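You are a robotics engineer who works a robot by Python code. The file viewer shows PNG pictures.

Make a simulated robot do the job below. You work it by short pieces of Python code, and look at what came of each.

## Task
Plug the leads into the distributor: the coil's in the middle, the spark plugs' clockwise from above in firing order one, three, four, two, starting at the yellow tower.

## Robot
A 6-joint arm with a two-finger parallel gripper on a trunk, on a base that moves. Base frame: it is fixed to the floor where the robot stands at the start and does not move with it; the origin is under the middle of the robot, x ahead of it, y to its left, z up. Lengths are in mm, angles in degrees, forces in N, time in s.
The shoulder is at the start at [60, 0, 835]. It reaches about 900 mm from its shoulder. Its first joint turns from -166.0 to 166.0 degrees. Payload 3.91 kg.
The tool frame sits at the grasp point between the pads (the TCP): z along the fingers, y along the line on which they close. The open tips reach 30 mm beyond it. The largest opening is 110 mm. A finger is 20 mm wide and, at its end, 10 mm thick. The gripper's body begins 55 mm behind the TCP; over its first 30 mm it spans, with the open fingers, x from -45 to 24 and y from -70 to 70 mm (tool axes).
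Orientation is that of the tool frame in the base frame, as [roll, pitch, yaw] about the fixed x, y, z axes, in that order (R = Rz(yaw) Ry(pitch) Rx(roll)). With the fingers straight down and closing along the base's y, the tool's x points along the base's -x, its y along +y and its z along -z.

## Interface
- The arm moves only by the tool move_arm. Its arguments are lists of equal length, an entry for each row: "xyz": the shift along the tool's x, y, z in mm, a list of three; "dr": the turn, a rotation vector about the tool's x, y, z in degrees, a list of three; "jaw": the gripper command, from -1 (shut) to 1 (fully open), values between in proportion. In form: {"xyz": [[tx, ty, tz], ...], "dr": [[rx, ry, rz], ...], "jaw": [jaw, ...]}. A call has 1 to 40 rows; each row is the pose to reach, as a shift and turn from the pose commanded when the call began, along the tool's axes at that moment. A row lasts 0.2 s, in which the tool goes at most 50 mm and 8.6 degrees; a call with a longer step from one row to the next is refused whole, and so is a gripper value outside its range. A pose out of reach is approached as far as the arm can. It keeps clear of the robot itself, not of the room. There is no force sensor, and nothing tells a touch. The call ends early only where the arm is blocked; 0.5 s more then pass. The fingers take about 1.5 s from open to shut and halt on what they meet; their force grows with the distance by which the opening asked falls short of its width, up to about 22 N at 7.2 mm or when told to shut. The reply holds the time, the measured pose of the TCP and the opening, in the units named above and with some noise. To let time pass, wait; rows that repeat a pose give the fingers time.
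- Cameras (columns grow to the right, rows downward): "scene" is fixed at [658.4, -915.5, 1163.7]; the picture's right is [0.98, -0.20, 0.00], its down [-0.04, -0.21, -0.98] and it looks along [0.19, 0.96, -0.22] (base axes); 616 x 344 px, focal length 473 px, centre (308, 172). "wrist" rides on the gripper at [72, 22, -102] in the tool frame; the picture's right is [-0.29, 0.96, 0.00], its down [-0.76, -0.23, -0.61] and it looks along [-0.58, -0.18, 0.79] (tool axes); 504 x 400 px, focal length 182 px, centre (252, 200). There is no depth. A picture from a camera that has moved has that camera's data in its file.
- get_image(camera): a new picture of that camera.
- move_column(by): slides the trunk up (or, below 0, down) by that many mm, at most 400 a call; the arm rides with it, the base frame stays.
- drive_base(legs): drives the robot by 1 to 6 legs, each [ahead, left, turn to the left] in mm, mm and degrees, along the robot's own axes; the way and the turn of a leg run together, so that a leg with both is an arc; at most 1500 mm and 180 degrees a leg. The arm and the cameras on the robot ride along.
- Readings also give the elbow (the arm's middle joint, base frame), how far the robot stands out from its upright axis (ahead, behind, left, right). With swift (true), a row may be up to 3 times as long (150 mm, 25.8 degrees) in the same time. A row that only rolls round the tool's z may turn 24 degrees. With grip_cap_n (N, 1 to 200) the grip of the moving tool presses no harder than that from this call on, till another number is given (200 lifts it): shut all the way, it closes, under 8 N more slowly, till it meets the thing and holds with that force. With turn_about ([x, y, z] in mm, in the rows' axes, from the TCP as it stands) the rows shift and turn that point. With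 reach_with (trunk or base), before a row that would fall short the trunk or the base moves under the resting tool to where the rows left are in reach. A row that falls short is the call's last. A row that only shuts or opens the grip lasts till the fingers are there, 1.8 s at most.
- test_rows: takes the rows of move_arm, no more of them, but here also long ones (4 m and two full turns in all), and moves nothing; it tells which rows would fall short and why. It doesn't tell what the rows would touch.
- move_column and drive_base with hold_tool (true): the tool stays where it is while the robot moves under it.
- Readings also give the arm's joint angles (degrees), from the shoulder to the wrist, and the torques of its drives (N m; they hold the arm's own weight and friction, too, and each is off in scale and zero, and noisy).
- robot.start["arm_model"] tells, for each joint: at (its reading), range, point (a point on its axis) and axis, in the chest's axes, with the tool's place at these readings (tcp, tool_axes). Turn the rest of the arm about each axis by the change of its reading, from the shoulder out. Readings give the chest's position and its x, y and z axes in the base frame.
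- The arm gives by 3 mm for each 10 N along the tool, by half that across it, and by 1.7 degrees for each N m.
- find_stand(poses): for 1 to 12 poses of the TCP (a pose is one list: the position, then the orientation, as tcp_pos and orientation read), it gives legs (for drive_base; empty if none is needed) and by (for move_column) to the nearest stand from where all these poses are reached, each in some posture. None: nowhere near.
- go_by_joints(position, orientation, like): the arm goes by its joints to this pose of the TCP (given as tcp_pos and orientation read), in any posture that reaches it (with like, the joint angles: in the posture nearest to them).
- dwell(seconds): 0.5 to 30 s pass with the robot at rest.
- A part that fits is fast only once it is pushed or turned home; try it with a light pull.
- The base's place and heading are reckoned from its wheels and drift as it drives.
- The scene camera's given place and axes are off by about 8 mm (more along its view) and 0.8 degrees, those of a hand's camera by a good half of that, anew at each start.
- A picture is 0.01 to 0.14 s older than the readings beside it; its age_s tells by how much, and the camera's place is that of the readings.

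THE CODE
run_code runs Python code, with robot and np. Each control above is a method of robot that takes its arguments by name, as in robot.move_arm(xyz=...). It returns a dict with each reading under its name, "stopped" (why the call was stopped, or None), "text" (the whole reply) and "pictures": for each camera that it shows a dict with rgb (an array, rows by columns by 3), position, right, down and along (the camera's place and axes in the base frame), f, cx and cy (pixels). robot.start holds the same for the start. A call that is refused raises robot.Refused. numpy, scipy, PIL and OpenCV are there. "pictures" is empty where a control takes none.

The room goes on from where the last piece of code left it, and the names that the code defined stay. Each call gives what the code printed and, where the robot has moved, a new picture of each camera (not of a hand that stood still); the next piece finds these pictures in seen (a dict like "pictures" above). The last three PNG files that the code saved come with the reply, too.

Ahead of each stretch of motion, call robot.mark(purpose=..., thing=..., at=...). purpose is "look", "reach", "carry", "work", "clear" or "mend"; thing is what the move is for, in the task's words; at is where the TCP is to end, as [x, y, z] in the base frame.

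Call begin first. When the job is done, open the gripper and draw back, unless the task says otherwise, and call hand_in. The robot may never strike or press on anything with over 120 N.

Request:
begin()

```text
The code runs in /workdir/runs/start0.
clock: 0.0
tcp_pos: [462.2, 32.1, 1100.9]
orientation: [179.9, 0.0, -180.0]
grip_width: 110.1
joint angles: [-4.4, 18.4, 0.0, 46.4, 0.0, 115.2, 4.4]
joint torques: [0.44, -11.72, 0.64, -6.89, -0.01, 0.16, -0.07]
elbow: [146.9, 6.0, 1188.7]
trunk travel left (down, up): [-275.0, 315.0]
robot x, y, heading: [-0.3, -1.2, -0.1]
stands out: [508.0, 296.0, 296.0, 296.0]
chest position: [1.8, 0.8, 833.9]
chest axes: [[1.0, 0.0, -0.0005], [0.0, 1.0, -0.0005], [0.0005, 0.0005, 1.0]]
at 0 s; pictures: scene, wrist
```

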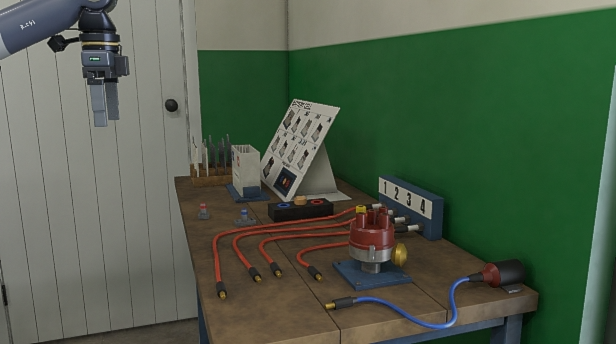

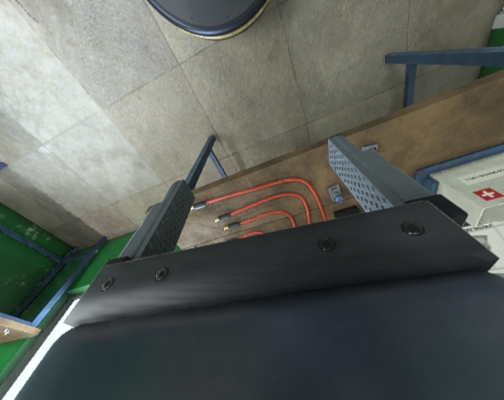

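```python
from PIL import Image
import numpy as np
print({k:v for k,v in robot.start.items() if k not in('pictures',)})
for n,p in robot.start['pictures'].items():
    print(n,{k:v for k,v in p.items() if k!='rgb'})
im=Image.fromarray(robot.start['pictures']['scene']['rgb'])
im.crop((170,150,560,344)).resize((1560,776),Image.LANCZOS).save('a.png')
im.crop((320,170,460,300)).resize((1120,1040),Image.LANCZOS).save('b.png')
Image.fromarray(robot.start['pictures']['wrist']['rgb']).resize((1512,1200),Image.LANCZOS).save('c.png')
```

```text
{'stopped': None, 'text': 'clock: 0.0\ntcp_pos: [462.2, 32.1, 1100.9]\norientation: [179.9, 0.0, -180.0]\ngrip_width: 110.1\njoint angles: [-4.4, 18.4, 0.0, 46.4, 0.0, 115.2, 4.4]\njoint torques: [0.44, -11.72, 0.64, -6.89, -0.01, 0.16, -0.07]\nelbow: [146.9, 6.0, 1188.7]\ntrunk travel left (down, up): [-275.0, 315.0]\nrobot x, y, heading: [-0.3, -1.2, -0.1]\nstands out: [508.0, 296.0, 296.0, 296.0]\nchest position: [1.8, 0.8, 833.9]\nchest axes: [[1.0, 0.0, -0.0005], [0.0, 1.0, -0.0005], [0.0005, 0.0005, 1.0]]', 'clock': 0.0, 'tcp_pos': [462.2, 32.1, 1100.9], 'orientation': [179.9, 0.0, -180.0], 'grip_width': 110.1, 'joint angles': [-4.4, 18.4, 0.0, 46.4, 0.0, 115.2, 4.4], 'joint torques': [0.44, -11.72, 0.64, -6.89, -0.01, 0.16, -0.07], 'elbow': [146.9, 6.0, 1188.7], 'trunk travel left (down, up)': [-275.0, 315.0], 'robot x, y, heading': [-0.3, -1.2, -0.1], 'stands out': [508.0, 296.0, 296.0, 296.0], 'chest position': [1.8, 0.8, 833.9], 'chest axes': [[1.0, 0.0, -0.0005], [0.0, 1.0, -0.0005], [0.0005, 0.0005, 1.0]], 'arm_model': {'at': [-4.42, 18.44, 0.0, 46.36, -0.01, 115.16, 4.42], 'range': [[-164.0, 164.0], [-84.0, 118.0], [0.0, 0.0], [2.0, 152.0], [-164.0, 164.0], [-115.0, 115.0], [-172.0, 172.0]], 'point': [[59.6, -0.3, -165.4], [59.6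, -0.4, 0.2], [93.9, 2.2, 103.8], [145.8, 6.1, 355.0], [255.5, 14.6, 373.7], [461.6, 30.4, 471.1], [461.7, 30.5, 401.1]], 'axis': [[0.0005, 0.0005, -1.0], [-0.0771, 0.997, 0.0005], [0.0, 0.0, 0.0], [-0.0771, 0.997, 0.0005], [0.9019, 0.0695, 0.4263], [-0.077, 0.997, 0.0004], [0.0012, 0.0005, -1.0]], 'slides': [False, False, False, False, False, False, False], 'tcp': [461.8, 30.5, 266.1], 'tool_axes': [[-1.0, 0.0, -0.0012], [0.0, 1.0, 0.0005], [0.0012, 0.0005, -1.0]]}}
scene {'position': array([ 658.4, -915.5, 1163.7]), 'right': array([ 0.9804, -0.1969,  0.    ]), 'down': array([-0.0427, -0.2123, -0.9763]), 'along': array([ 0.1923,  0.9571, -0.2166]), 'f': 472.6, 'cx': 308.0, 'cy': 172.0, 'age_s': 0.099}
wrist {'position': array([ 391.2,   54.1, 1203.1]), 'right': array([ 2.883e-01,  9.576e-01, -6.000e-04]), 'down': array([ 0.7608, -0.2287,  0.6073]), 'along': array([ 0.5814, -0.1755, -0.7945]), 'f': 182.1, 'cx': 252.0, 'cy': 200.0, 'age_s': 0.113}
at 0 s; pictures: a.png, b.png, c.png
```

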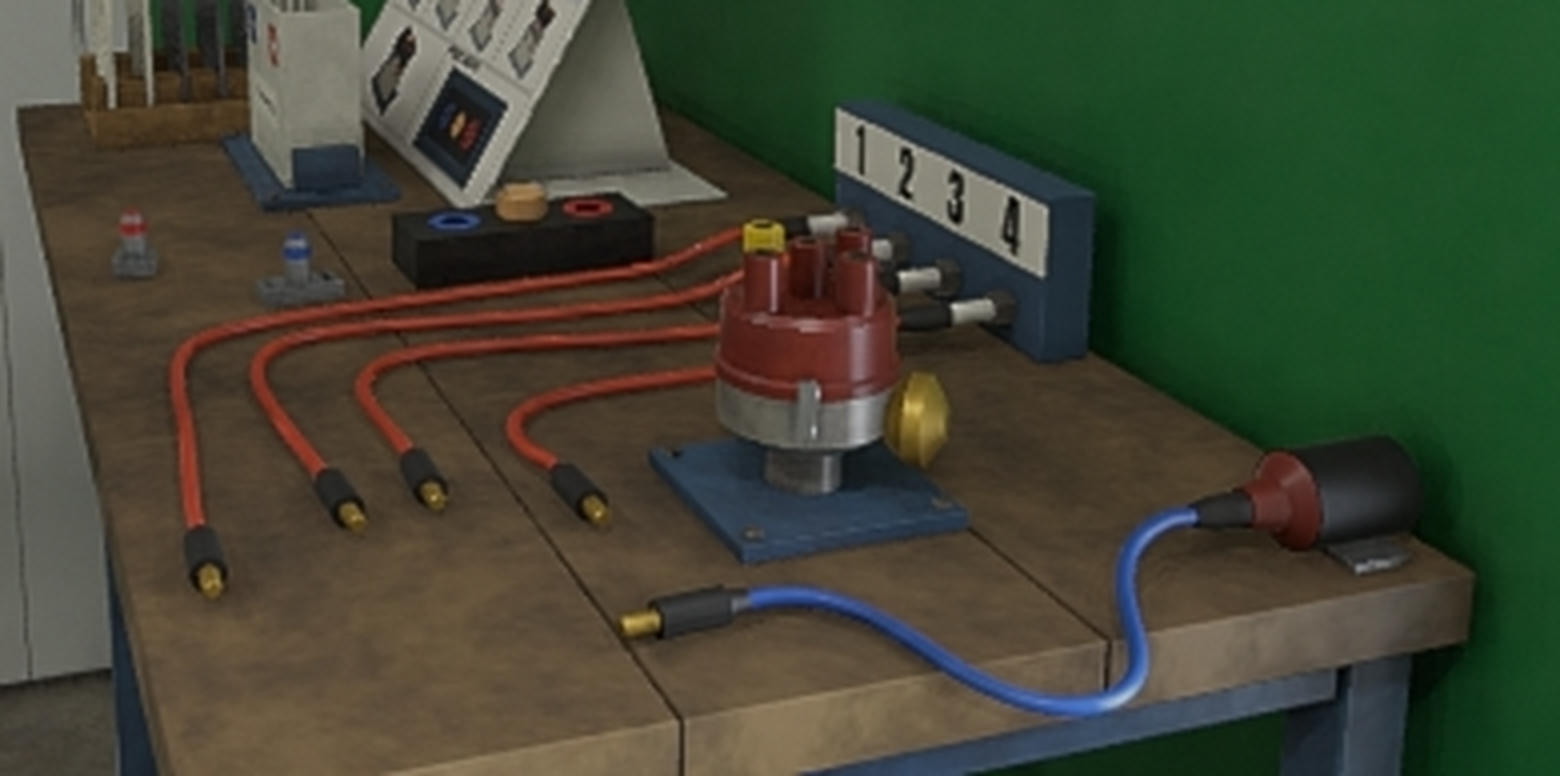

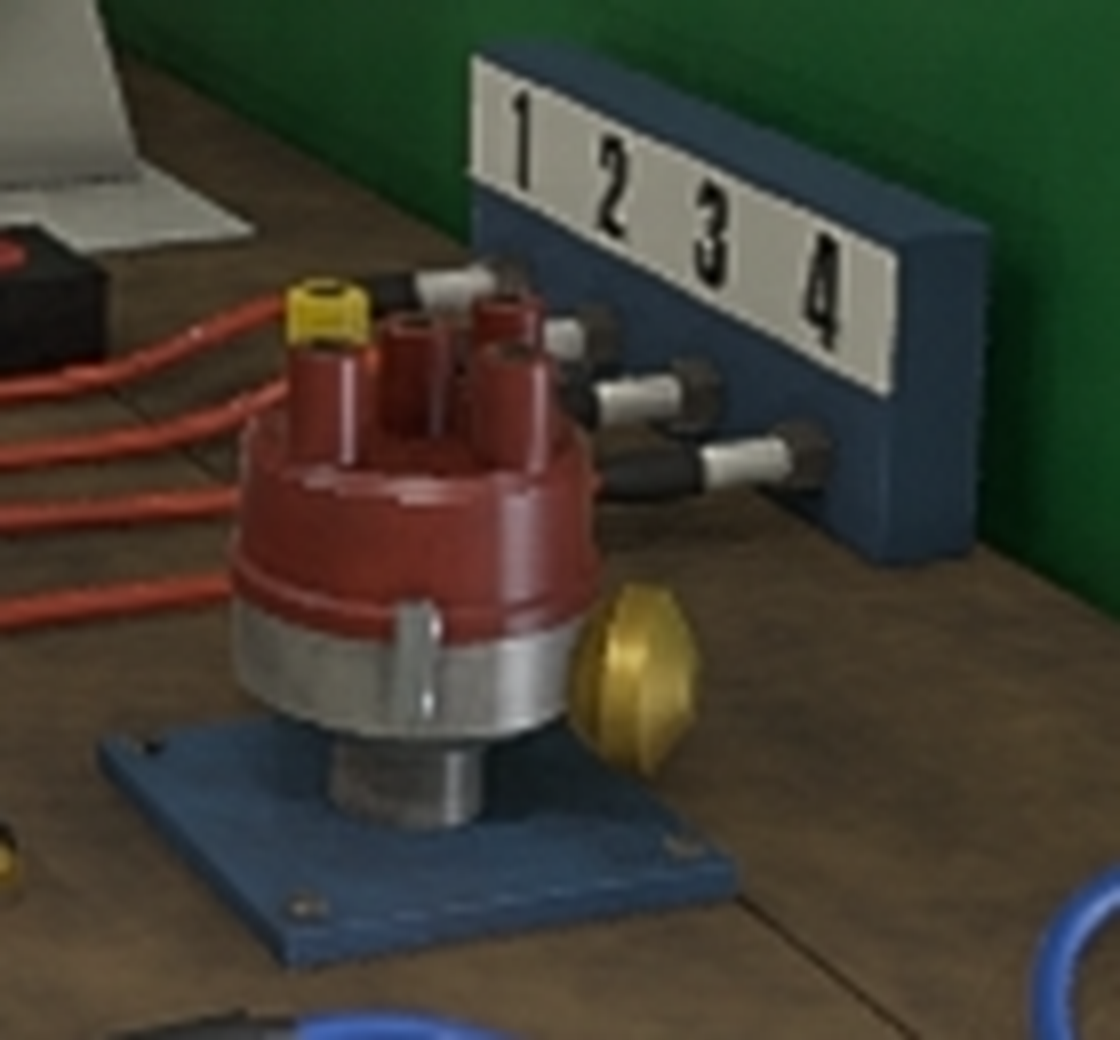

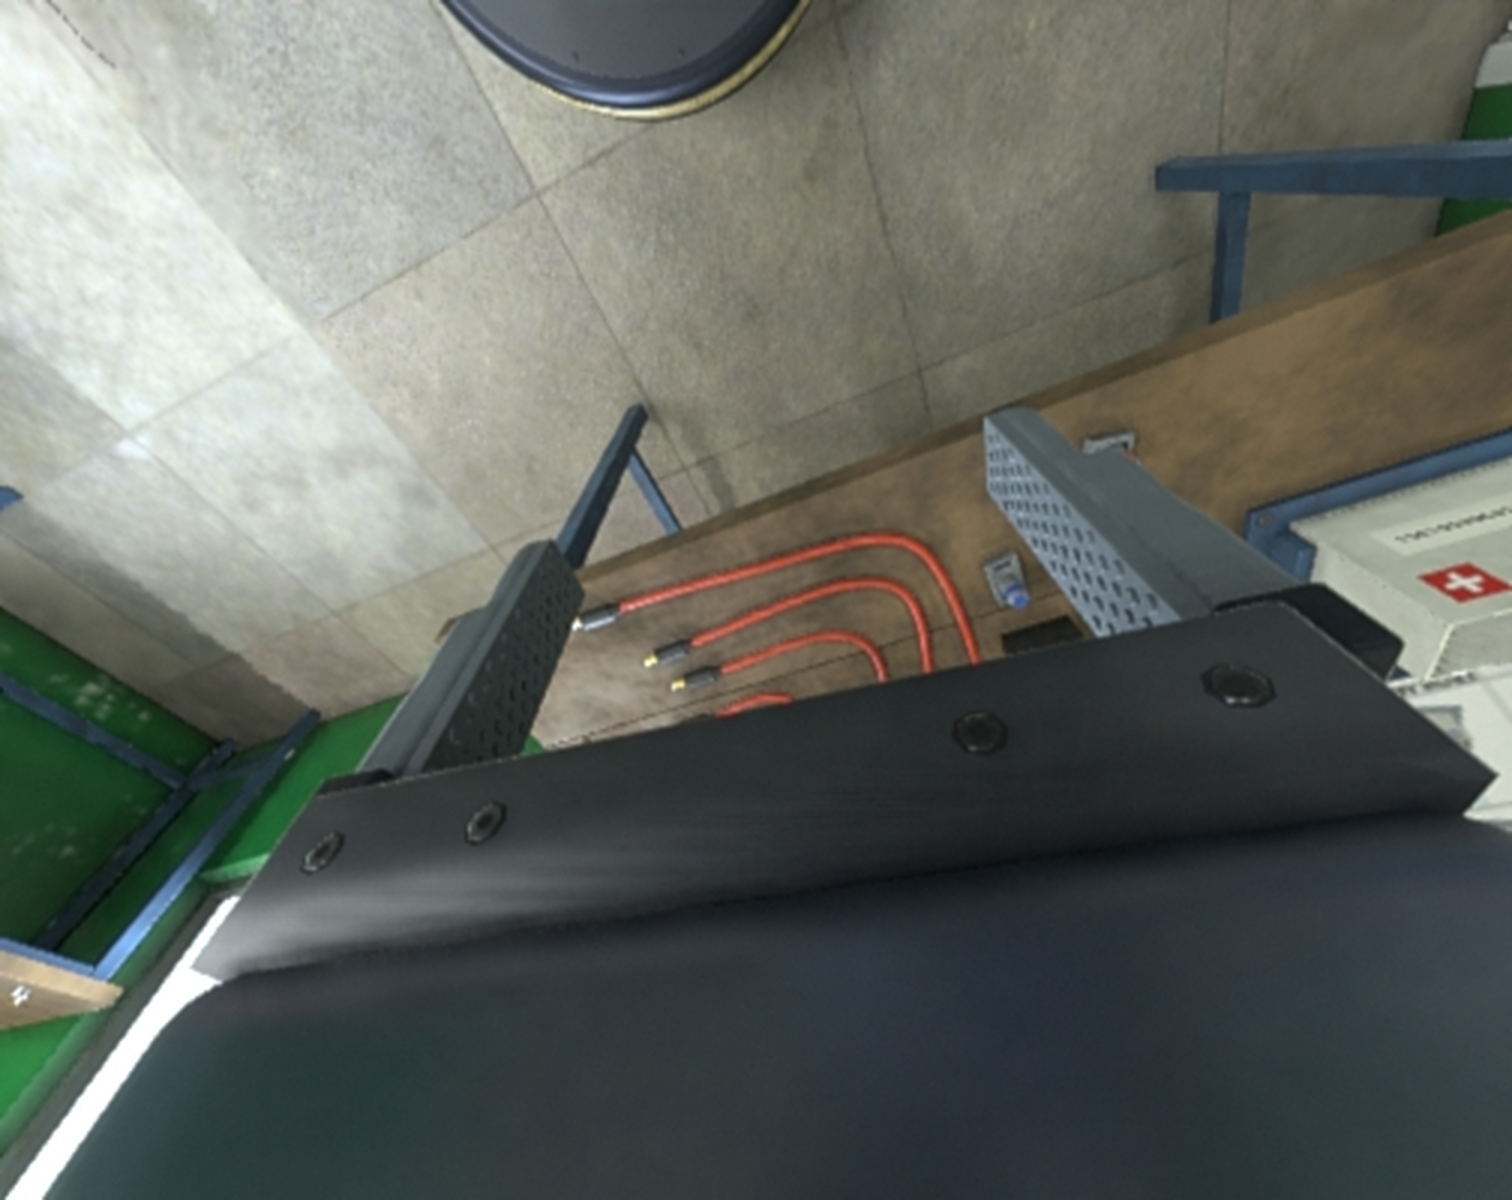

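```python
import cv2
from scipy.spatial.transform import Rotation as Rot
np.set_printoptions(precision=2,suppress=True,linewidth=160)
def ray(p,u,v):
    d=np.array(p['along'])+np.array(p['right'])*(u-p['cx'])/p['f']+np.array(p['down'])*(v-p['cy'])/p['f']
    return np.array(p['position'],float),d/np.linalg.norm(d)
def onz(p,u,v,z):
    o,d=ray(p,u,v); return o+d*(z-o[2])/d[2]
def proj(p,X):
    d=np.array(X,float)-p['position']; z=d@p['along']
    return np.array([p['cx']+p['f']*(d@p['right'])/z,p['cy']+p['f']*(d@p['down'])/z]).T
def tri(*obs):
    A=np.zeros((3,3));b=np.zeros(3);rs=[]
    for p,u,v in obs:
        o,d=ray(p,u,v);M=np.eye(3)-np.outer(d,d);A+=M;b+=M@o;rs.append((o,M))
    X=np.linalg.solve(A,b); return X,[round(float(np.linalg.norm(M@(X-o))),1) for o,M in rs]
def avg(cam,n=8):
    ps=[robot.get_image(camera=cam)['pictures'][cam] for i in range(n)]
    p=dict(ps[0]);p['rgb']=np.mean([q['rgb'].astype(float) for q in ps],0)
    for k in('position','right','down','along'): p[k]=np.mean([q[k] for q in ps],0)
    return p
from PIL import ImageDraw
def crop(p,box,s,name,grid=10,pts=[],gam=1.0):
    a=np.clip(p['rgb'],0,255)/255.
    im=Image.fromarray((a**gam*255).astype(np.uint8)).crop(box).resize(((box[2]-box[0])*s,(box[3]-box[1])*s),Image.BICUBIC)
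    d=ImageDraw.Draw(im)
    if grid:
        for u in range(-(-box[0]//grid)*grid,box[2],grid):
            x=(u-box[0])*s; d.line([x,0,x,8],fill=(0,255,255)); d.text((x+2,8),str(u),fill=(0,255,255))
        for v in range(-(-box[1]//grid)*grid,box[3],grid):
            y=(v-box[1])*s; d.line([0,y,8,y],fill=(0,255,255)); d.text((10,y-4),str(v),fill=(0,255,255))
    for q in pts:
        x=(q[0]-box[0])*s;y=(q[1]-box[1])*s; d.line([x-4,y,x+4,y],fill=(0,255,0)); d.line([x,y-4,x,y+4],fill=(0,255,0))
    im.save(name)
S0=avg('scene');W0=avg('wrist')
print(robot.get_image(camera='scene')['text'])
for s,w in [((222.5,295.5),(192,208)),((258,279),(216.5,220.5)),((278.5,274),(225.5,228)),((244,211),(339,199))]:
    print(tri((S0,*s),(W0,*w)))
crop(S0,(200,230,370,330),9,'a.png',gam=0.8)
crop(S0,(325,190,425,295),12,'b.png',gam=0.8)
crop(W0,(170,160,360,250),8,'c.png')
```

```text
taken
(array([ 660.8 , -205.21,  805.91]), [0.5, 0.5])
(array([ 723.29, -157.3 ,  807.32]), [0.7, 0.7])
(array([ 760.89, -143.51,  807.11]), [0.8, 0.8])
(array([724.29, 186.38, 826.98]), [2.9, 2.9])
at 0 s; pictures: a.png, b.png, c.png
```

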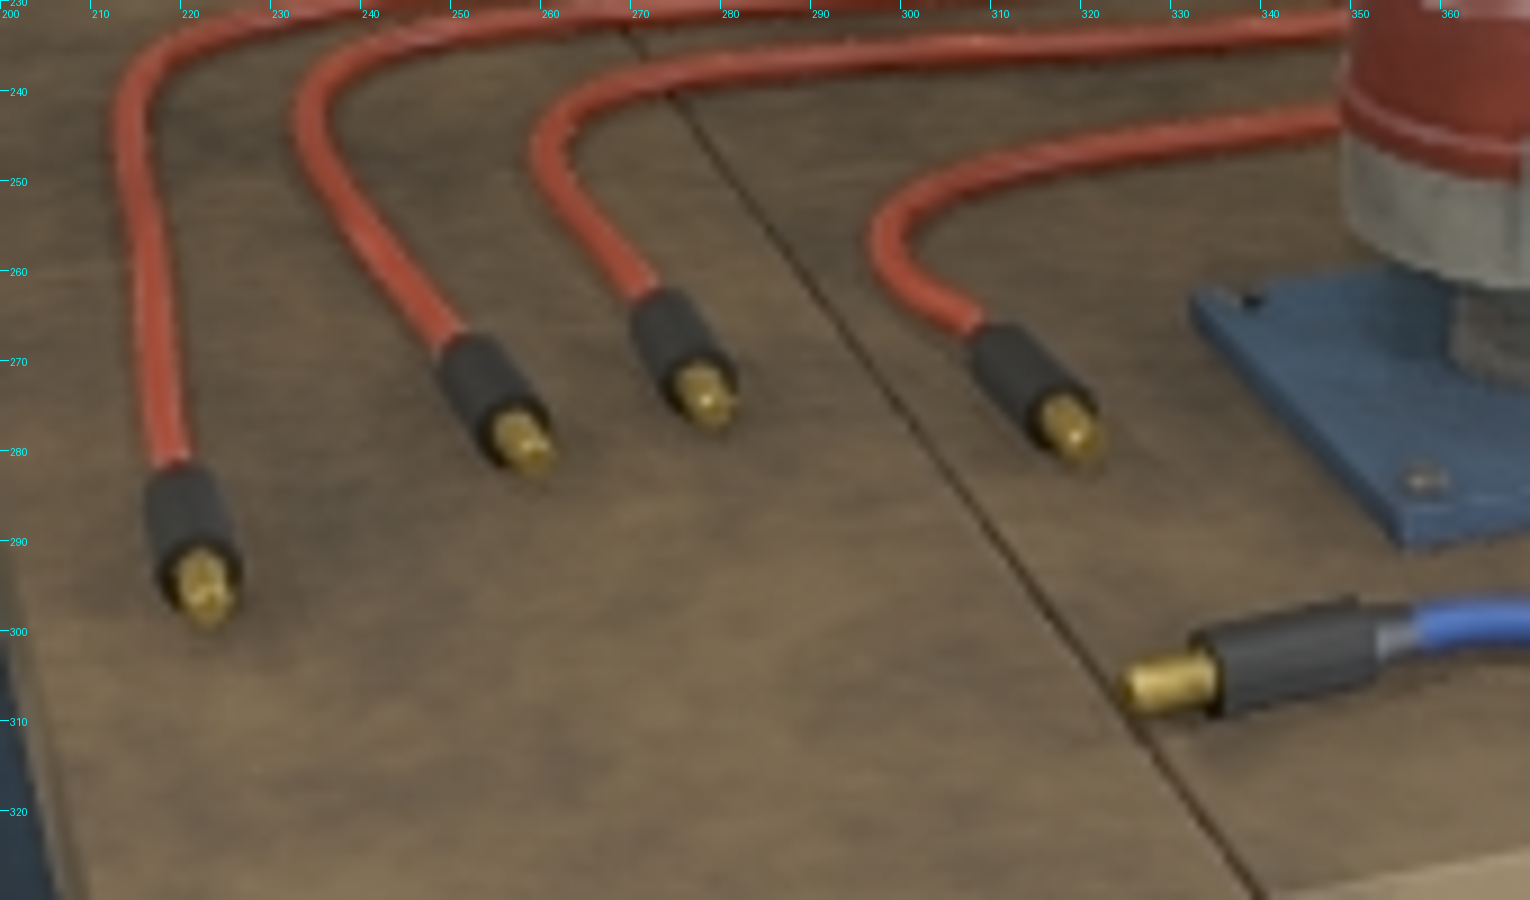

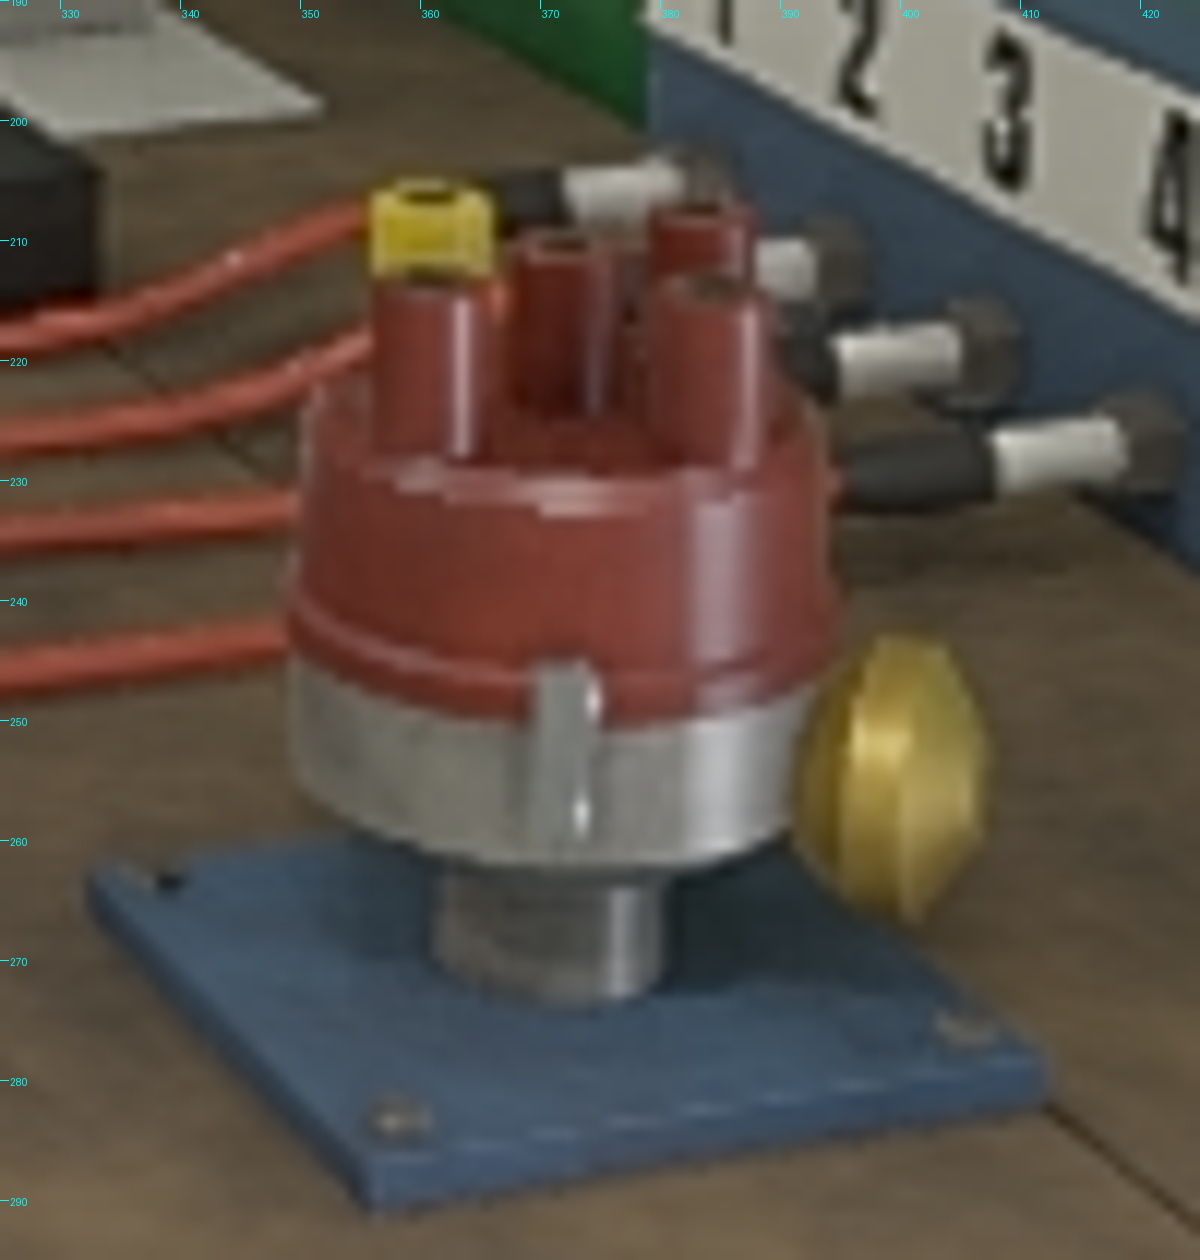

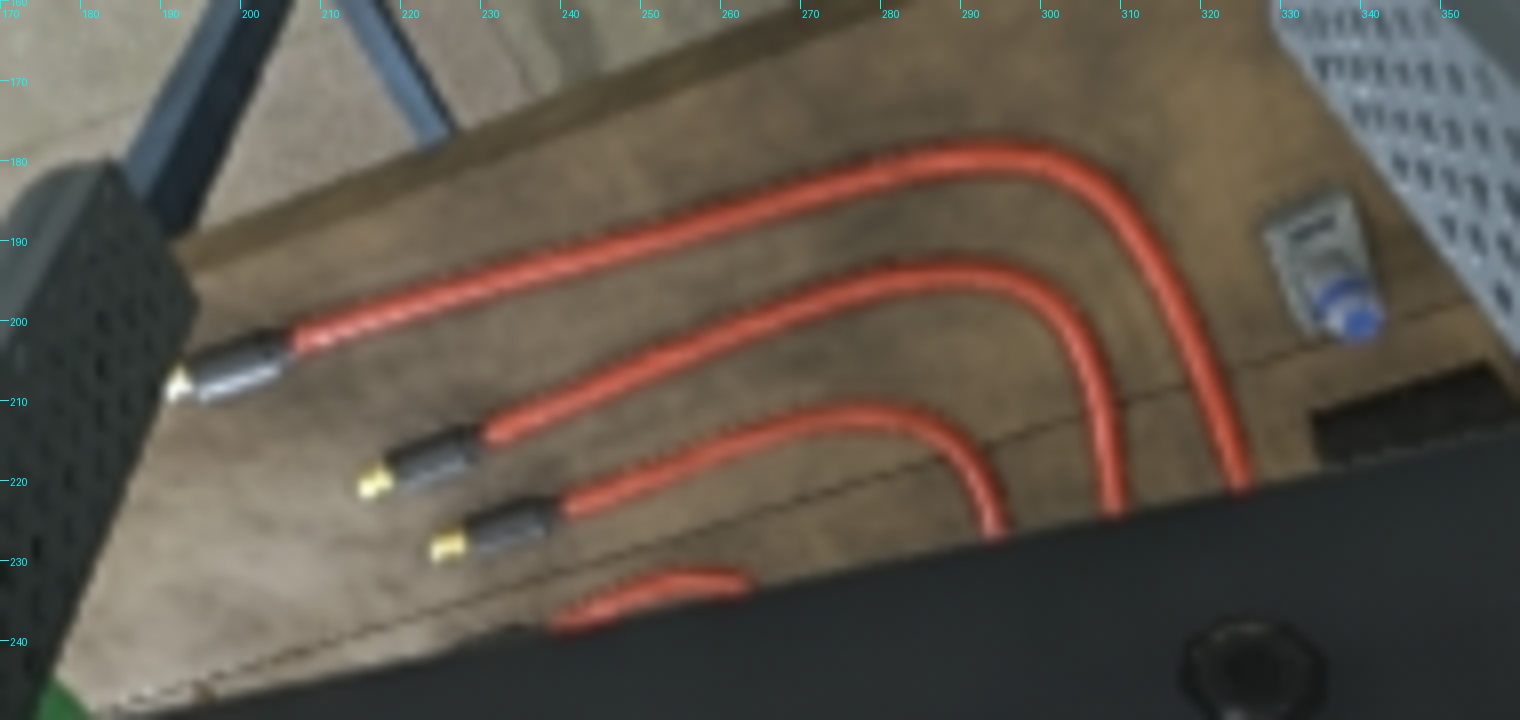

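```python
Z=800
for n,(u,v),z in [('p1 tip',(222.7,297),807),('p1 back',(219,282),807),('p2 tip',(259,280),807),('p2 back',(251,268),807),('p3 tip',(279,275),807),('p3 back',(272,263),807),('p4 tip',(320.5,279),807),('p4 back',(310,266.5),807),('c tip',(324.5,306.5),807),('c bootfront',(335,305),807),('c back',(353,301.5),807),('c back2',(357,300),807),
 ('plate FL',(356,291),800),('plate FR',(412,281.5),800),('plate BL',(333,265),800),('table corner R',(538,293),800),('table far L',(175,177),800),('table near L',(211,344),800),('table front',(280,340),800),('block corner',(431,240.5),800),('block corner2',(442,239),800),('coil',(512,291),800),('black box',(274,222),800),('black box',(333,215),800)]:
    print(n,onz(S0,u,v,z))
FL=onz(S0,356,291,800);FR=onz(S0,412,281.5,800);BL=onz(S0,333,265,800)
C=(FR+BL)/2;print(C)
def ony(p,u,v,y):
    o,d=ray(p,u,v); return o+d*(y-o[1])/d[1]
ctr=ony(S0,371.5,210.3,C[1]);print(ctr)
for u,v in[(361,206),(360.7,213.5),(384,214),(383.5,207.3)]: print(onz(S0,u,v,ctr[2]))
print(ony(S0,371.5,225,C[1]), ony(S0,349,240,C[1]),ony(S0,394.5,240,C[1]))
# top-down rectified
def rect(p,z,x0,x1,y0,y1,s,name):
    xs=np.arange(x1,x0,-1/s);ys=np.arange(y1,y0,-1/s)
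    X,Y=np.meshgrid(xs,ys,indexing='ij');P=np.stack([X,Y,np.full_like(X,z)],-1).reshape(-1,3)
    uv=proj(p,P).reshape(X.shape+(2,)).astype(np.float32)-0.5
    im=cv2.remap(np.clip(p['rgb'],0,255).astype(np.uint8),uv[...,0],uv[...,1],cv2.INTER_CUBIC)
    im=Image.fromarray(im);d=ImageDraw.Draw(im);g=50 if s<4 else 10
    for x in range(-(-int(x0)//g)*g,int(x1),g): d.line([0,(x1-x)*s,10,(x1-x)*s],fill=(0,255,255));d.text((12,(x1-x)*s-5),str(x),fill=(0,255,255))
    for y in range(-(-int(y0)//g)*g,int(y1),g): d.line([(y1-y)*s,0,(y1-y)*s,10],fill=(0,255,255));d.text(((y1-y)*s,12),str(y),fill=(0,255,255))
    im.save(name)
rect(S0,805,580,1250,-420,350,1.6,'a.png')
crop(S0,(320,240,560,344),6,'b.png',gam=0.8)
```

```text
p1 tip [ 661.44 -211.99  807.  ]
p1 back [ 656.58 -156.22  807.  ]
p2 tip [ 724.02 -161.88  807.  ]
p2 back [ 714.61 -109.35  807.  ]
p3 tip [ 760.44 -148.8   807.  ]
p3 back [754.85 -94.5  807.  ]
p4 tip [ 828.39 -178.84  807.  ]
p4 back [ 821.16 -123.99  807.  ]
c tip [ 813.05 -273.59  807.  ]
c bootfront [ 829.94 -272.23  807.  ]
c back [ 860.25 -266.99  807.  ]
c back2 [ 867.8  -263.55  807.  ]
plate FL [ 879.5  -220.52  800.  ]
plate FR [ 985.42 -205.37  800.  ]
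plate BL [ 868.19 -110.27  800.  ]
table corner R [1171.72 -286.48  800.  ]
table far L [523.68 703.66 800.  ]
table near L [ 642.84 -330.29  800.  ]
table front [ 735.21 -339.1   800.  ]
block corner [1106.56  -26.75  800.  ]
block corner2 [1133.99  -23.    800.  ]
coil [1134.03 -271.63  800.  ]
black box [791.71 163.25 800.  ]
black box [944.52 188.79 800.  ]
[ 926.81 -157.82  800.  ]
[ 924.31 -157.82  918.41]
[ 914.25 -128.96  918.41]
[ 900.08 -171.9   918.41]
[ 938.3  -182.47  918.41]
[ 951.32 -144.7   918.41]
[ 925.13 -157.82  891.25] [ 884.34 -157.82  866.22] [ 969.46 -157.82  859.89]
at 0 s; pictures: a.png, b.png
```

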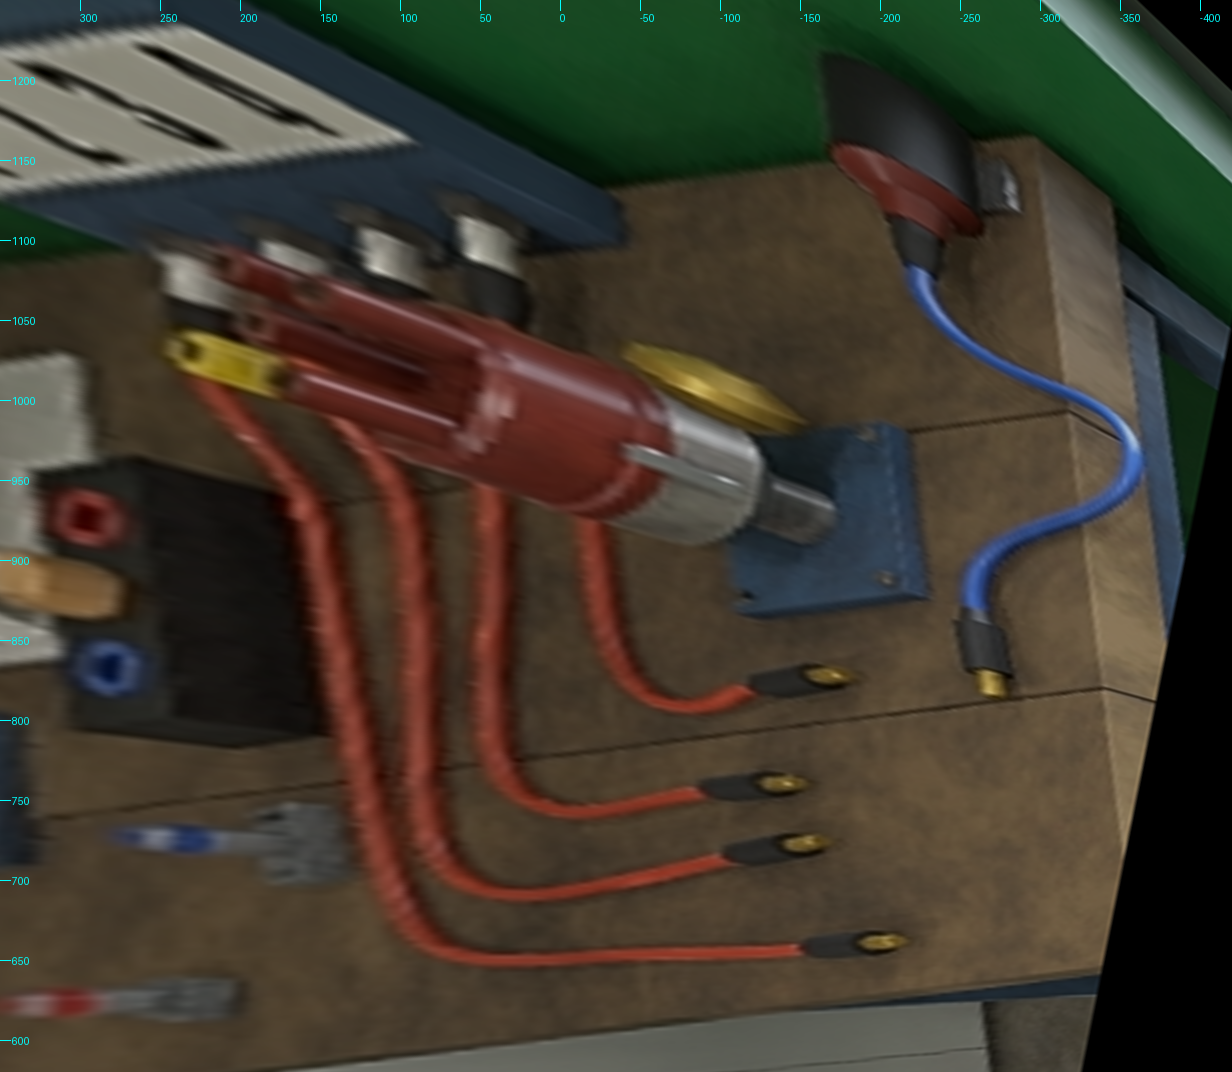

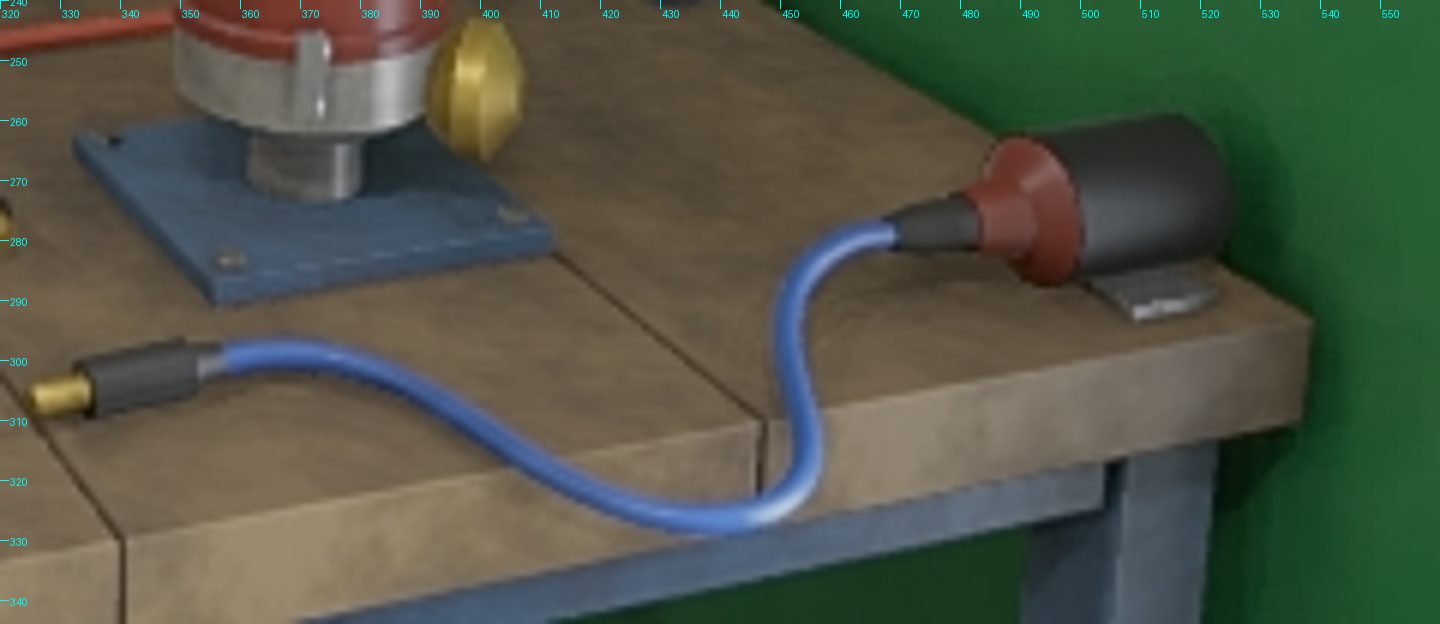

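```python
from scipy.optimize import least_squares
AM=robot.start['arm_model'];AT=np.array(AM['at']);RNG=np.array(AM['range']);PT=np.array(AM['point']);AX=np.array(AM['axis'])
T0=np.array(AM['tcp']);R0=np.array(AM['tool_axes']).T
J=[0,1,3,4,5,6]
def fk(q):
    R=np.eye(3);t=np.zeros(3)
    for i in J:
        Ri=Rot.from_rotvec(AX[i]/np.linalg.norm(AX[i])*np.radians(q[i]-AT[i])).as_matrix()
        t=t+R@(PT[i]-Ri@PT[i]);R=R@Ri
    return R@T0+t,R@R0
def ik(p,R,chest,q0,yaw=0):
    Rc=Rot.from_euler('z',yaw,degrees=True).as_matrix()
    p=Rc.T@(p-chest);R=Rc.T@R
    def f(x):
        q=np.array(q0,float);q[J]=x;a,B=fk(q)
        return np.r_[a-p,200*Rot.from_matrix(B@R.T).as_rotvec()]
    s=least_squares(f,np.array(q0)[J],method='lm');q=np.array(q0,float);q[J]=s.x
    return q,np.linalg.norm(s.fun)
def hd(h): return np.array([np.cos(np.radians(h)),np.sin(np.radians(h)),0.])
UP=np.array([0,0,1.])
def ori(h,t):
    # camera side (tool x) toward heading h; t>0 tilts the fingers toward h, t<0 away from it
    t=np.radians(t);z=np.sin(t)*hd(h)-np.cos(t)*UP;x=np.cos(t)*hd(h)+np.sin(t)*UP
    return np.stack([x,np.cross(z,x),z],1)
picks={'4':((824,-143),277,40),'3':((757,-113),276,40),'c':((848,-269),167,40),'1':((658,-175),275,40),'2':((718,-127),280,40)}
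ins={'4':((938,-182),190),'3':((951,-145),175),'c':((925,-158),167),'1':((914,-129),168),'2':((900,-172),200)}
for chest in [(230,-150,834),(260,-150,834),(260,-150,920),(260,-100,880),(260,-200,880)]:
    print(chest);chest=np.array(chest,float)
    for k in picks:
        (xy,h,t)=picks[k];R=ori(h,t);p=np.r_[xy,808]-22*R[:,2]
        q=AT.copy()
        for s in np.linspace(0,1,6)[1:]:
            q,e=ik(p+(1-s)*np.array([-100,0,150]),ori(180+(h-180)*s,t*s),chest,q)
        xy2,h2=ins[k];R2=ori(h2,t-90);p2=np.r_[xy2,940]-22*R2[:,2]
        q2=q.copy()
        for s in np.linspace(0,1,10)[1:]:
            q2,e2=ik(p+(p2-p)*s+np.array([0,0,80*np.sin(np.pi*s)]),ori(h+(h2-h)*s,t-90*s),chest,q2)
        print(' ',k,q.round(),round(e),q2.round(),round(e2))
crop(S0,(30,0,160,135),8,'a.png',gam=0.8)
def onplane(p,u,v,P,n):
    o,d=ray(p,u,v);return o+d*((np.array(P)-o)@n)/(d@n)
n=hd(6.6)
for u,v in[(421,226.3),(407,219),(394.5,212),(383,205.5)]: print(onplane(S0,u,v,(1106.5,-26.7,800),n))
```

```text
(230, -150, 834)
  4 [-16.  44.   0.  65. -40.  82. -71.] 0 [  7.  30.   0.  69.  23.  35. -31.] 0
  3 [-22.  36.   0.  77. -39.  82. -63.] 0 [ -2.  31.   0.  67. -11.  33.  14.] 0
  c [ 12.  82.   0. -10.   1. 144.   1.] 25 [ -4.  27.   0.  72. -24.  34.  31.] 0
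  1 [-19.  22.   0. 100. -40.  74. -59.] 0 [ -7.  26.   0.  74. -27.  34.  35.] 0
  2 [-23.  30.   0.  88. -40.  76. -63.] 0 [ 10.  25.   0.  75.  37.  40. -50.] 0
(260, -150, 834)
  4 [-17.  40.   0.  72. -40.  80. -68.] 0 [  8.  25.   0.  76.  25.  33. -33.] 0
  3 [-23.  33.   0.  83. -38.  81. -60.] 0 [ -3.  26.   0.  74. -11.  31.  15.] 0
  c [ 13.  83.   0. -10.   0. 147.   0.] 1 [ -4. 107.   0. -98. -15. 122.   3.] 0
  1 [-20.  18.   0. 105. -40.  74. -57.] 0 [ -8.  22.   0.  80. -28.  33.  37.] 0
  2 [-24.  26.   0.  94. -40.  76. -60.] 0 [ 11.  21.   0.  81.  39.  39. -53.] 0
(260, -150, 920)
  4 [-17.  47.   0.  76. -42.  71. -60.] 0 [  8.  30.   0.  84.  39.  22. -49.] 0
  3 [-23.  41.   0.  88. -40.  71. -52.] 0 [ -3.  31.   0.  82. -19.  18.  23.] 0
  c [ 13.  79.   0.  12.   0. 129.   0.] 0 [ -4.  28.   0.  87. -40.  21.  49.] 0
  1 [-20.  29.   0. 110. -44.  62. -46.] 0 [ -8.  27.   0.  89. -44.  22.  55.] 0
  2 [-24.  35.   0.  98. -43.  66. -51.] 0 [ 11.  27.   0.  89.  53.  29. -71.] 0
(260, -100, 880)
  4 [-12.  42.   0.  78. -43.  71. -67.] 0 [ 14.  29.   0.  78.  37.  31. -49.] 0
  3 [-17.  35.   0.  90. -42.  71. -59.] 0 [ 4. 29.  0. 79. -3. 23.  3.] 0
  c [ 17.  86.   0. -10.  -4. 143.  -6.] 4 [  2.  25.   0.  84. -21.  23.  26.] 0
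  1 [-12.  21.   0. 111. -46.  63. -56.] 0 [ -1.  24.   0.  86. -26.  23.  32.] 0
  2 [-17.  28.   0. 100. -44.  66. -58.] 0 [ 17.  25.   0.  83.  48.  39. -68.] 0
(260, -200, 880)
  4 [-23.  46.   0.  71. -39.  79. -62.] 0 [  1.  27.   0.  81.  22.  24. -28.] 0
  3 [-29.  40.   0.  81. -37.  80. -54.] 0 [ -9.  29.   0.  78. -25.  26.  31.] 0
  c [  9.  74.   0.  15.   4. 130.   6.] 0 [-11.  26.   0.  82. -38.  30.  50.] 0
  1 [-28.  26.   0. 105. -39.  72. -48.] 0 [-14.  25.   0.  83. -41.  31.  54.] 0
  2 [-30.  33.   0.  92. -39.  75. -52.] 0 [  4.  23.   0.  87.  40.  29. -53.] 0
[1101.66   15.16  818.21]
[1094.57   76.44  815.93]
[1087.53  137.24  814.88]
[1080.39  199.    813.98]
at 0 s; pictures: a.png
```

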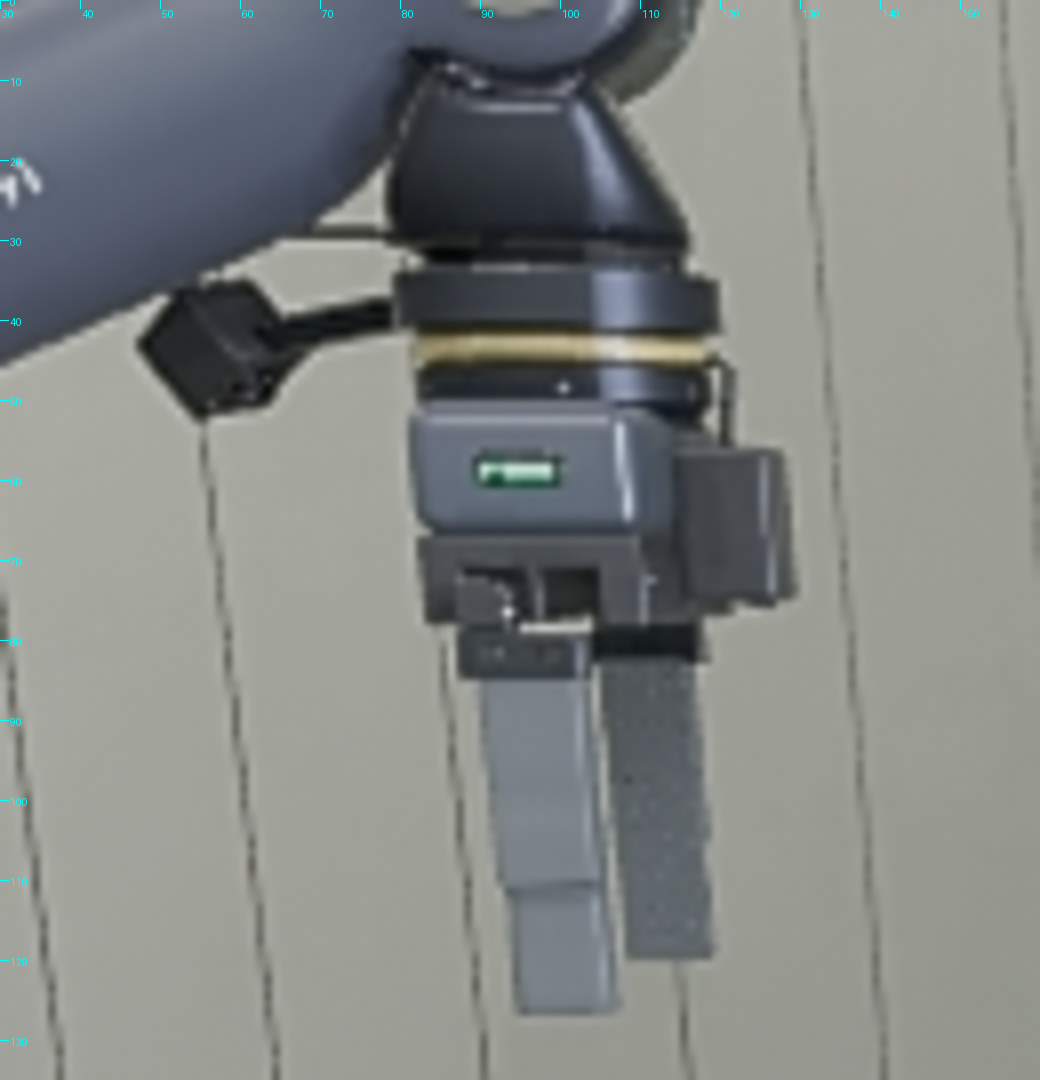

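```python
def chk(chest,xy,h,t,xy2,h2):
    chest=np.array(chest,float)
    R=ori(h,t);p=np.r_[xy,808]-22*R[:,2]
    q=AT.copy()
    for s in np.linspace(0,1,6)[1:]:
        q,e=ik(p+(1-s)*np.array([-100,0,150]),ori(180+(h-180)*s,t*s),chest,q)
    R2=ori(h2,t-90);p2=np.r_[xy2,940]-22*R2[:,2]
    q2=q.copy();m=999
    for s in np.linspace(0,1,20)[1:]:
        q2,e2=ik(p+(p2-p)*s+np.array([0,0,80*np.sin(np.pi*s)]),ori(h+(h2-h)*s,t-90*s),chest,q2);m=min(m,abs(q2[5]))
    return f'{q.round()} {round(e)} {q2.round()} {round(e2)} min6 {m:.0f}'
for chest in [(280,-200,834),(280,-200,900),(280,-120,834),(280,-120,900)]:
    print(chest)
    for t in (15,20,25,30):
        print('  c',t,chk(chest,(848,-269),172,t,(925,-158),165))
    for k in '4312':
        print('  ',k,chk(chest,picks[k][0],picks[k][1],45,*ins[k]))
print(onz(W0,213,136,0),onz(W0,387,58,0))
for u,v in [(197,194.5),(225,184),(260,170),(400,116),(500,79)]: print(onz(W0,u,v,800))
```

```text
(280, -200, 834)
  c 15 [ 8. 47.  0. 52.  0. 97.  0.] 0 [ -15.   21.    0.   97. -109.   31.  121.] 0 min6 25
  c 20 [  8.  50.   0.  46.   0. 103.   0.] 0 [-14.  21.   0.  94. -94.  28. 105.] 0 min6 26
  c 25 [  8.  54.   0.  41.   0. 110.   0.] 0 [-14.  20.   0.  91. -77.  27.  88.] 0 min6 27
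  c 30 [  8.  58.   0.  35.   0. 117.   0.] 0 [-13.  20.   0.  88. -60.  28.  72.] 0 min6 28
   4 [-25.  41.   0.  72. -42.  86. -61.] 0 [  1.  23.   0.  76.  13.  37. -18.] 0 min6 37
   3 [-32.  35.   0.  82. -40.  87. -53.] 0 [ -9.  25.   0.  73. -16.  39.  22.] 0 min6 39
   1 [-31.  20.   0. 105. -40.  81. -48.] 0 [-14.  21.   0.  78. -28.  42.  40.] 0 min6 42
   2 [-33.  29.   0.  93. -41.  83. -52.] 0 [  4.  18.   0.  82.  26.  40. -38.] 0 min6 40
(280, -200, 900)
  c 15 [ 8. 50.  0. 57.  0. 88.  0.] 0 [ -15.   28.    0.  101. -125.   36.  139.] 0 min6 22
  c 20 [ 8. 54.  0. 52.  0. 94.  0.] 0 [ -14.   27.    0.   99. -114.   30.  128.] 0 min6 23
  c 25 [  8.  57.   0.  47.   0. 101.   0.] 0 [-14.  26.   0.  97. -99.  26. 113.] 0 min6 24
  c 30 [  8.  61.   0.  41.   0. 108.   0.] 0 [-13.  25.   0.  94. -81.  25.  95.] 0 min6 25
   4 [-25.  47.   0.  75. -43.  79. -55.] 0 [  1.  26.   0.  83.  17.  27. -24.] 0 min6 27
   3 [-32.  42.   0.  85. -40.  80. -47.] 0 [ -9.  29.   0.  80. -20.  29.  28.] 0 min6 29
   1 [-31.  29.   0. 108. -42.  72. -40.] 0 [-14.  25.   0.  85. -35.  33.  49.] 0 min6 33
   2 [-33.  36.   0.  96. -42.  75. -45.] 0 [  4.  22.   0.  89.  34.  31. -47.] 0 min6 31
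(280, -120, 834)
  c 15 [15. 49.  0. 47. -2. 99. -7.] 0 [  -3.   20.    0.   99. -126.   22.  133.] 0 min6 14
  c 20 [ 15.  53.   0.  41.  -3. 106.  -7.] 0 [  -3.   19.    0.   97. -104.   17.  111.] 0 min6 15
  c 25 [ 15.  57.   0.  35.  -3. 113.  -8.] 0 [ -2.  18.   0.  93. -76.  16.  82.] 0 min6 16
  c 30 [ 15.  62.   0.  28.  -4. 120.  -8.] 0 [ -2.  18.   0.  90. -50.  19.  57.] 0 min6 19
   4 [-16.  37.   0.  79. -45.  78. -65.] 0 [ 11.  24.   0.  74.  23.  41. -33.] 0 min6 41
   3 [-23.  30.   0.  90. -44.  80. -57.] 0 [ 1. 24.  0. 74. -4. 37.  6.] 0 min6 37
   1 [-19.  16.   0. 111. -46.  74. -54.] 0 [ -3.  19.   0.  80. -18.  38.  25.] 0 min6 38
   2 [-23.  24.   0. 100. -45.  75. -57.] 0 [ 15.  20.   0.  80.  34.  46. -51.] 0 min6 46
(280, -120, 900)
  c 15 [15. 53.  0. 52. -2. 90. -7.] 0 [  -3.   27.    0.  103. -143.   30.  152.] 0 min6 11
  c 20 [15. 56.  0. 47. -3. 97. -7.] 0 [  -3.   25.    0.  101. -132.   23.  141.] 0 min6 12
  c 25 [ 15.  60.   0.  41.  -3. 104.  -7.] 0 [  -2.   24.    0.   99. -114.   17.  122.] 0 min6 14
  c 30 [ 15.  64.   0.  35.  -4. 111.  -7.] 0 [ -2.  24.   0.  96. -84.  15.  93.] 0 min6 15
   4 [-16.  43.   0.  82. -47.  72. -58.] 0 [ 11.  27.   0.  81.  29.  32. -41.] 0 min6 32
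   3 [-23.  37.   0.  93. -45.  72. -50.] 0 [ 1. 28.  0. 81. -6. 27.  8.] 0 min6 27
   1 [-19.  25.   0. 114. -49.  65. -44.] 0 [ -3.  23.   0.  88. -24.  27.  33.] 0 min6 27
   2 [-23.  31.   0. 103. -48.  68. -48.] 0 [ 15.  24.   0.  87.  41.  38. -61.] 0 min6 38
[ 692.35 -304.28    0.  ] [582.66 730.1    0.  ]
[ 625.   -172.99  800.  ]
[615.54 -87.3  800.  ]
[602.41  10.95 800.  ]
[565.46 319.66 800.  ]
[548.73 484.69 800.  ]
at 0 s; pictures: none, as the robot has not moved
```

```python
robot.mark(purpose='reach',thing='spark plug lead 4',at=[737,-168,1101])
r=robot.drive_base(legs=[[275,-200,0]]);print(r['text'])
LAST=r
def toolR(r): return Rot.from_euler('xyz',r['orientation'],degrees=True).as_matrix()
S1=avg('scene');W1=avg('wrist')
W1['tcp']=np.array(r['tcp_pos']);W1['R']=toolR(r)
W0['tcp']=np.array(robot.start['tcp_pos']);W0['R']=toolR(robot.start)
crop(W1,(130,90,430,270),5,'a.png')
```

```text
clock: 2.4
tcp_pos: [731.6, -164.9, 1099.7]
orientation: [-179.9, 0.0, 179.8]
grip_width: 110.1
joint angles: [-4.5, 18.4, 0.0, 46.4, 0.0, 115.2, 4.4]
joint torques: [0.5, -11.44, 0.36, -6.68, -0.1, 0.04, -0.06]
elbow: [415.8, -187.8, 1189.1]
trunk travel left (down, up): [-275.0, 315.0]
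robot x, y, heading: [270.8, -200.3, -0.1]
stands out: [508.0, 296.0, 296.0, 296.0]
chest position: [269.7, -194.6, 834.9]
chest axes: [[1.0, -0.0041, -0.0005], [0.0041, 1.0, -0.0005], [0.0005, 0.0005, 1.0]]
at 2 s; pictures: scene, wrist, a.png
```

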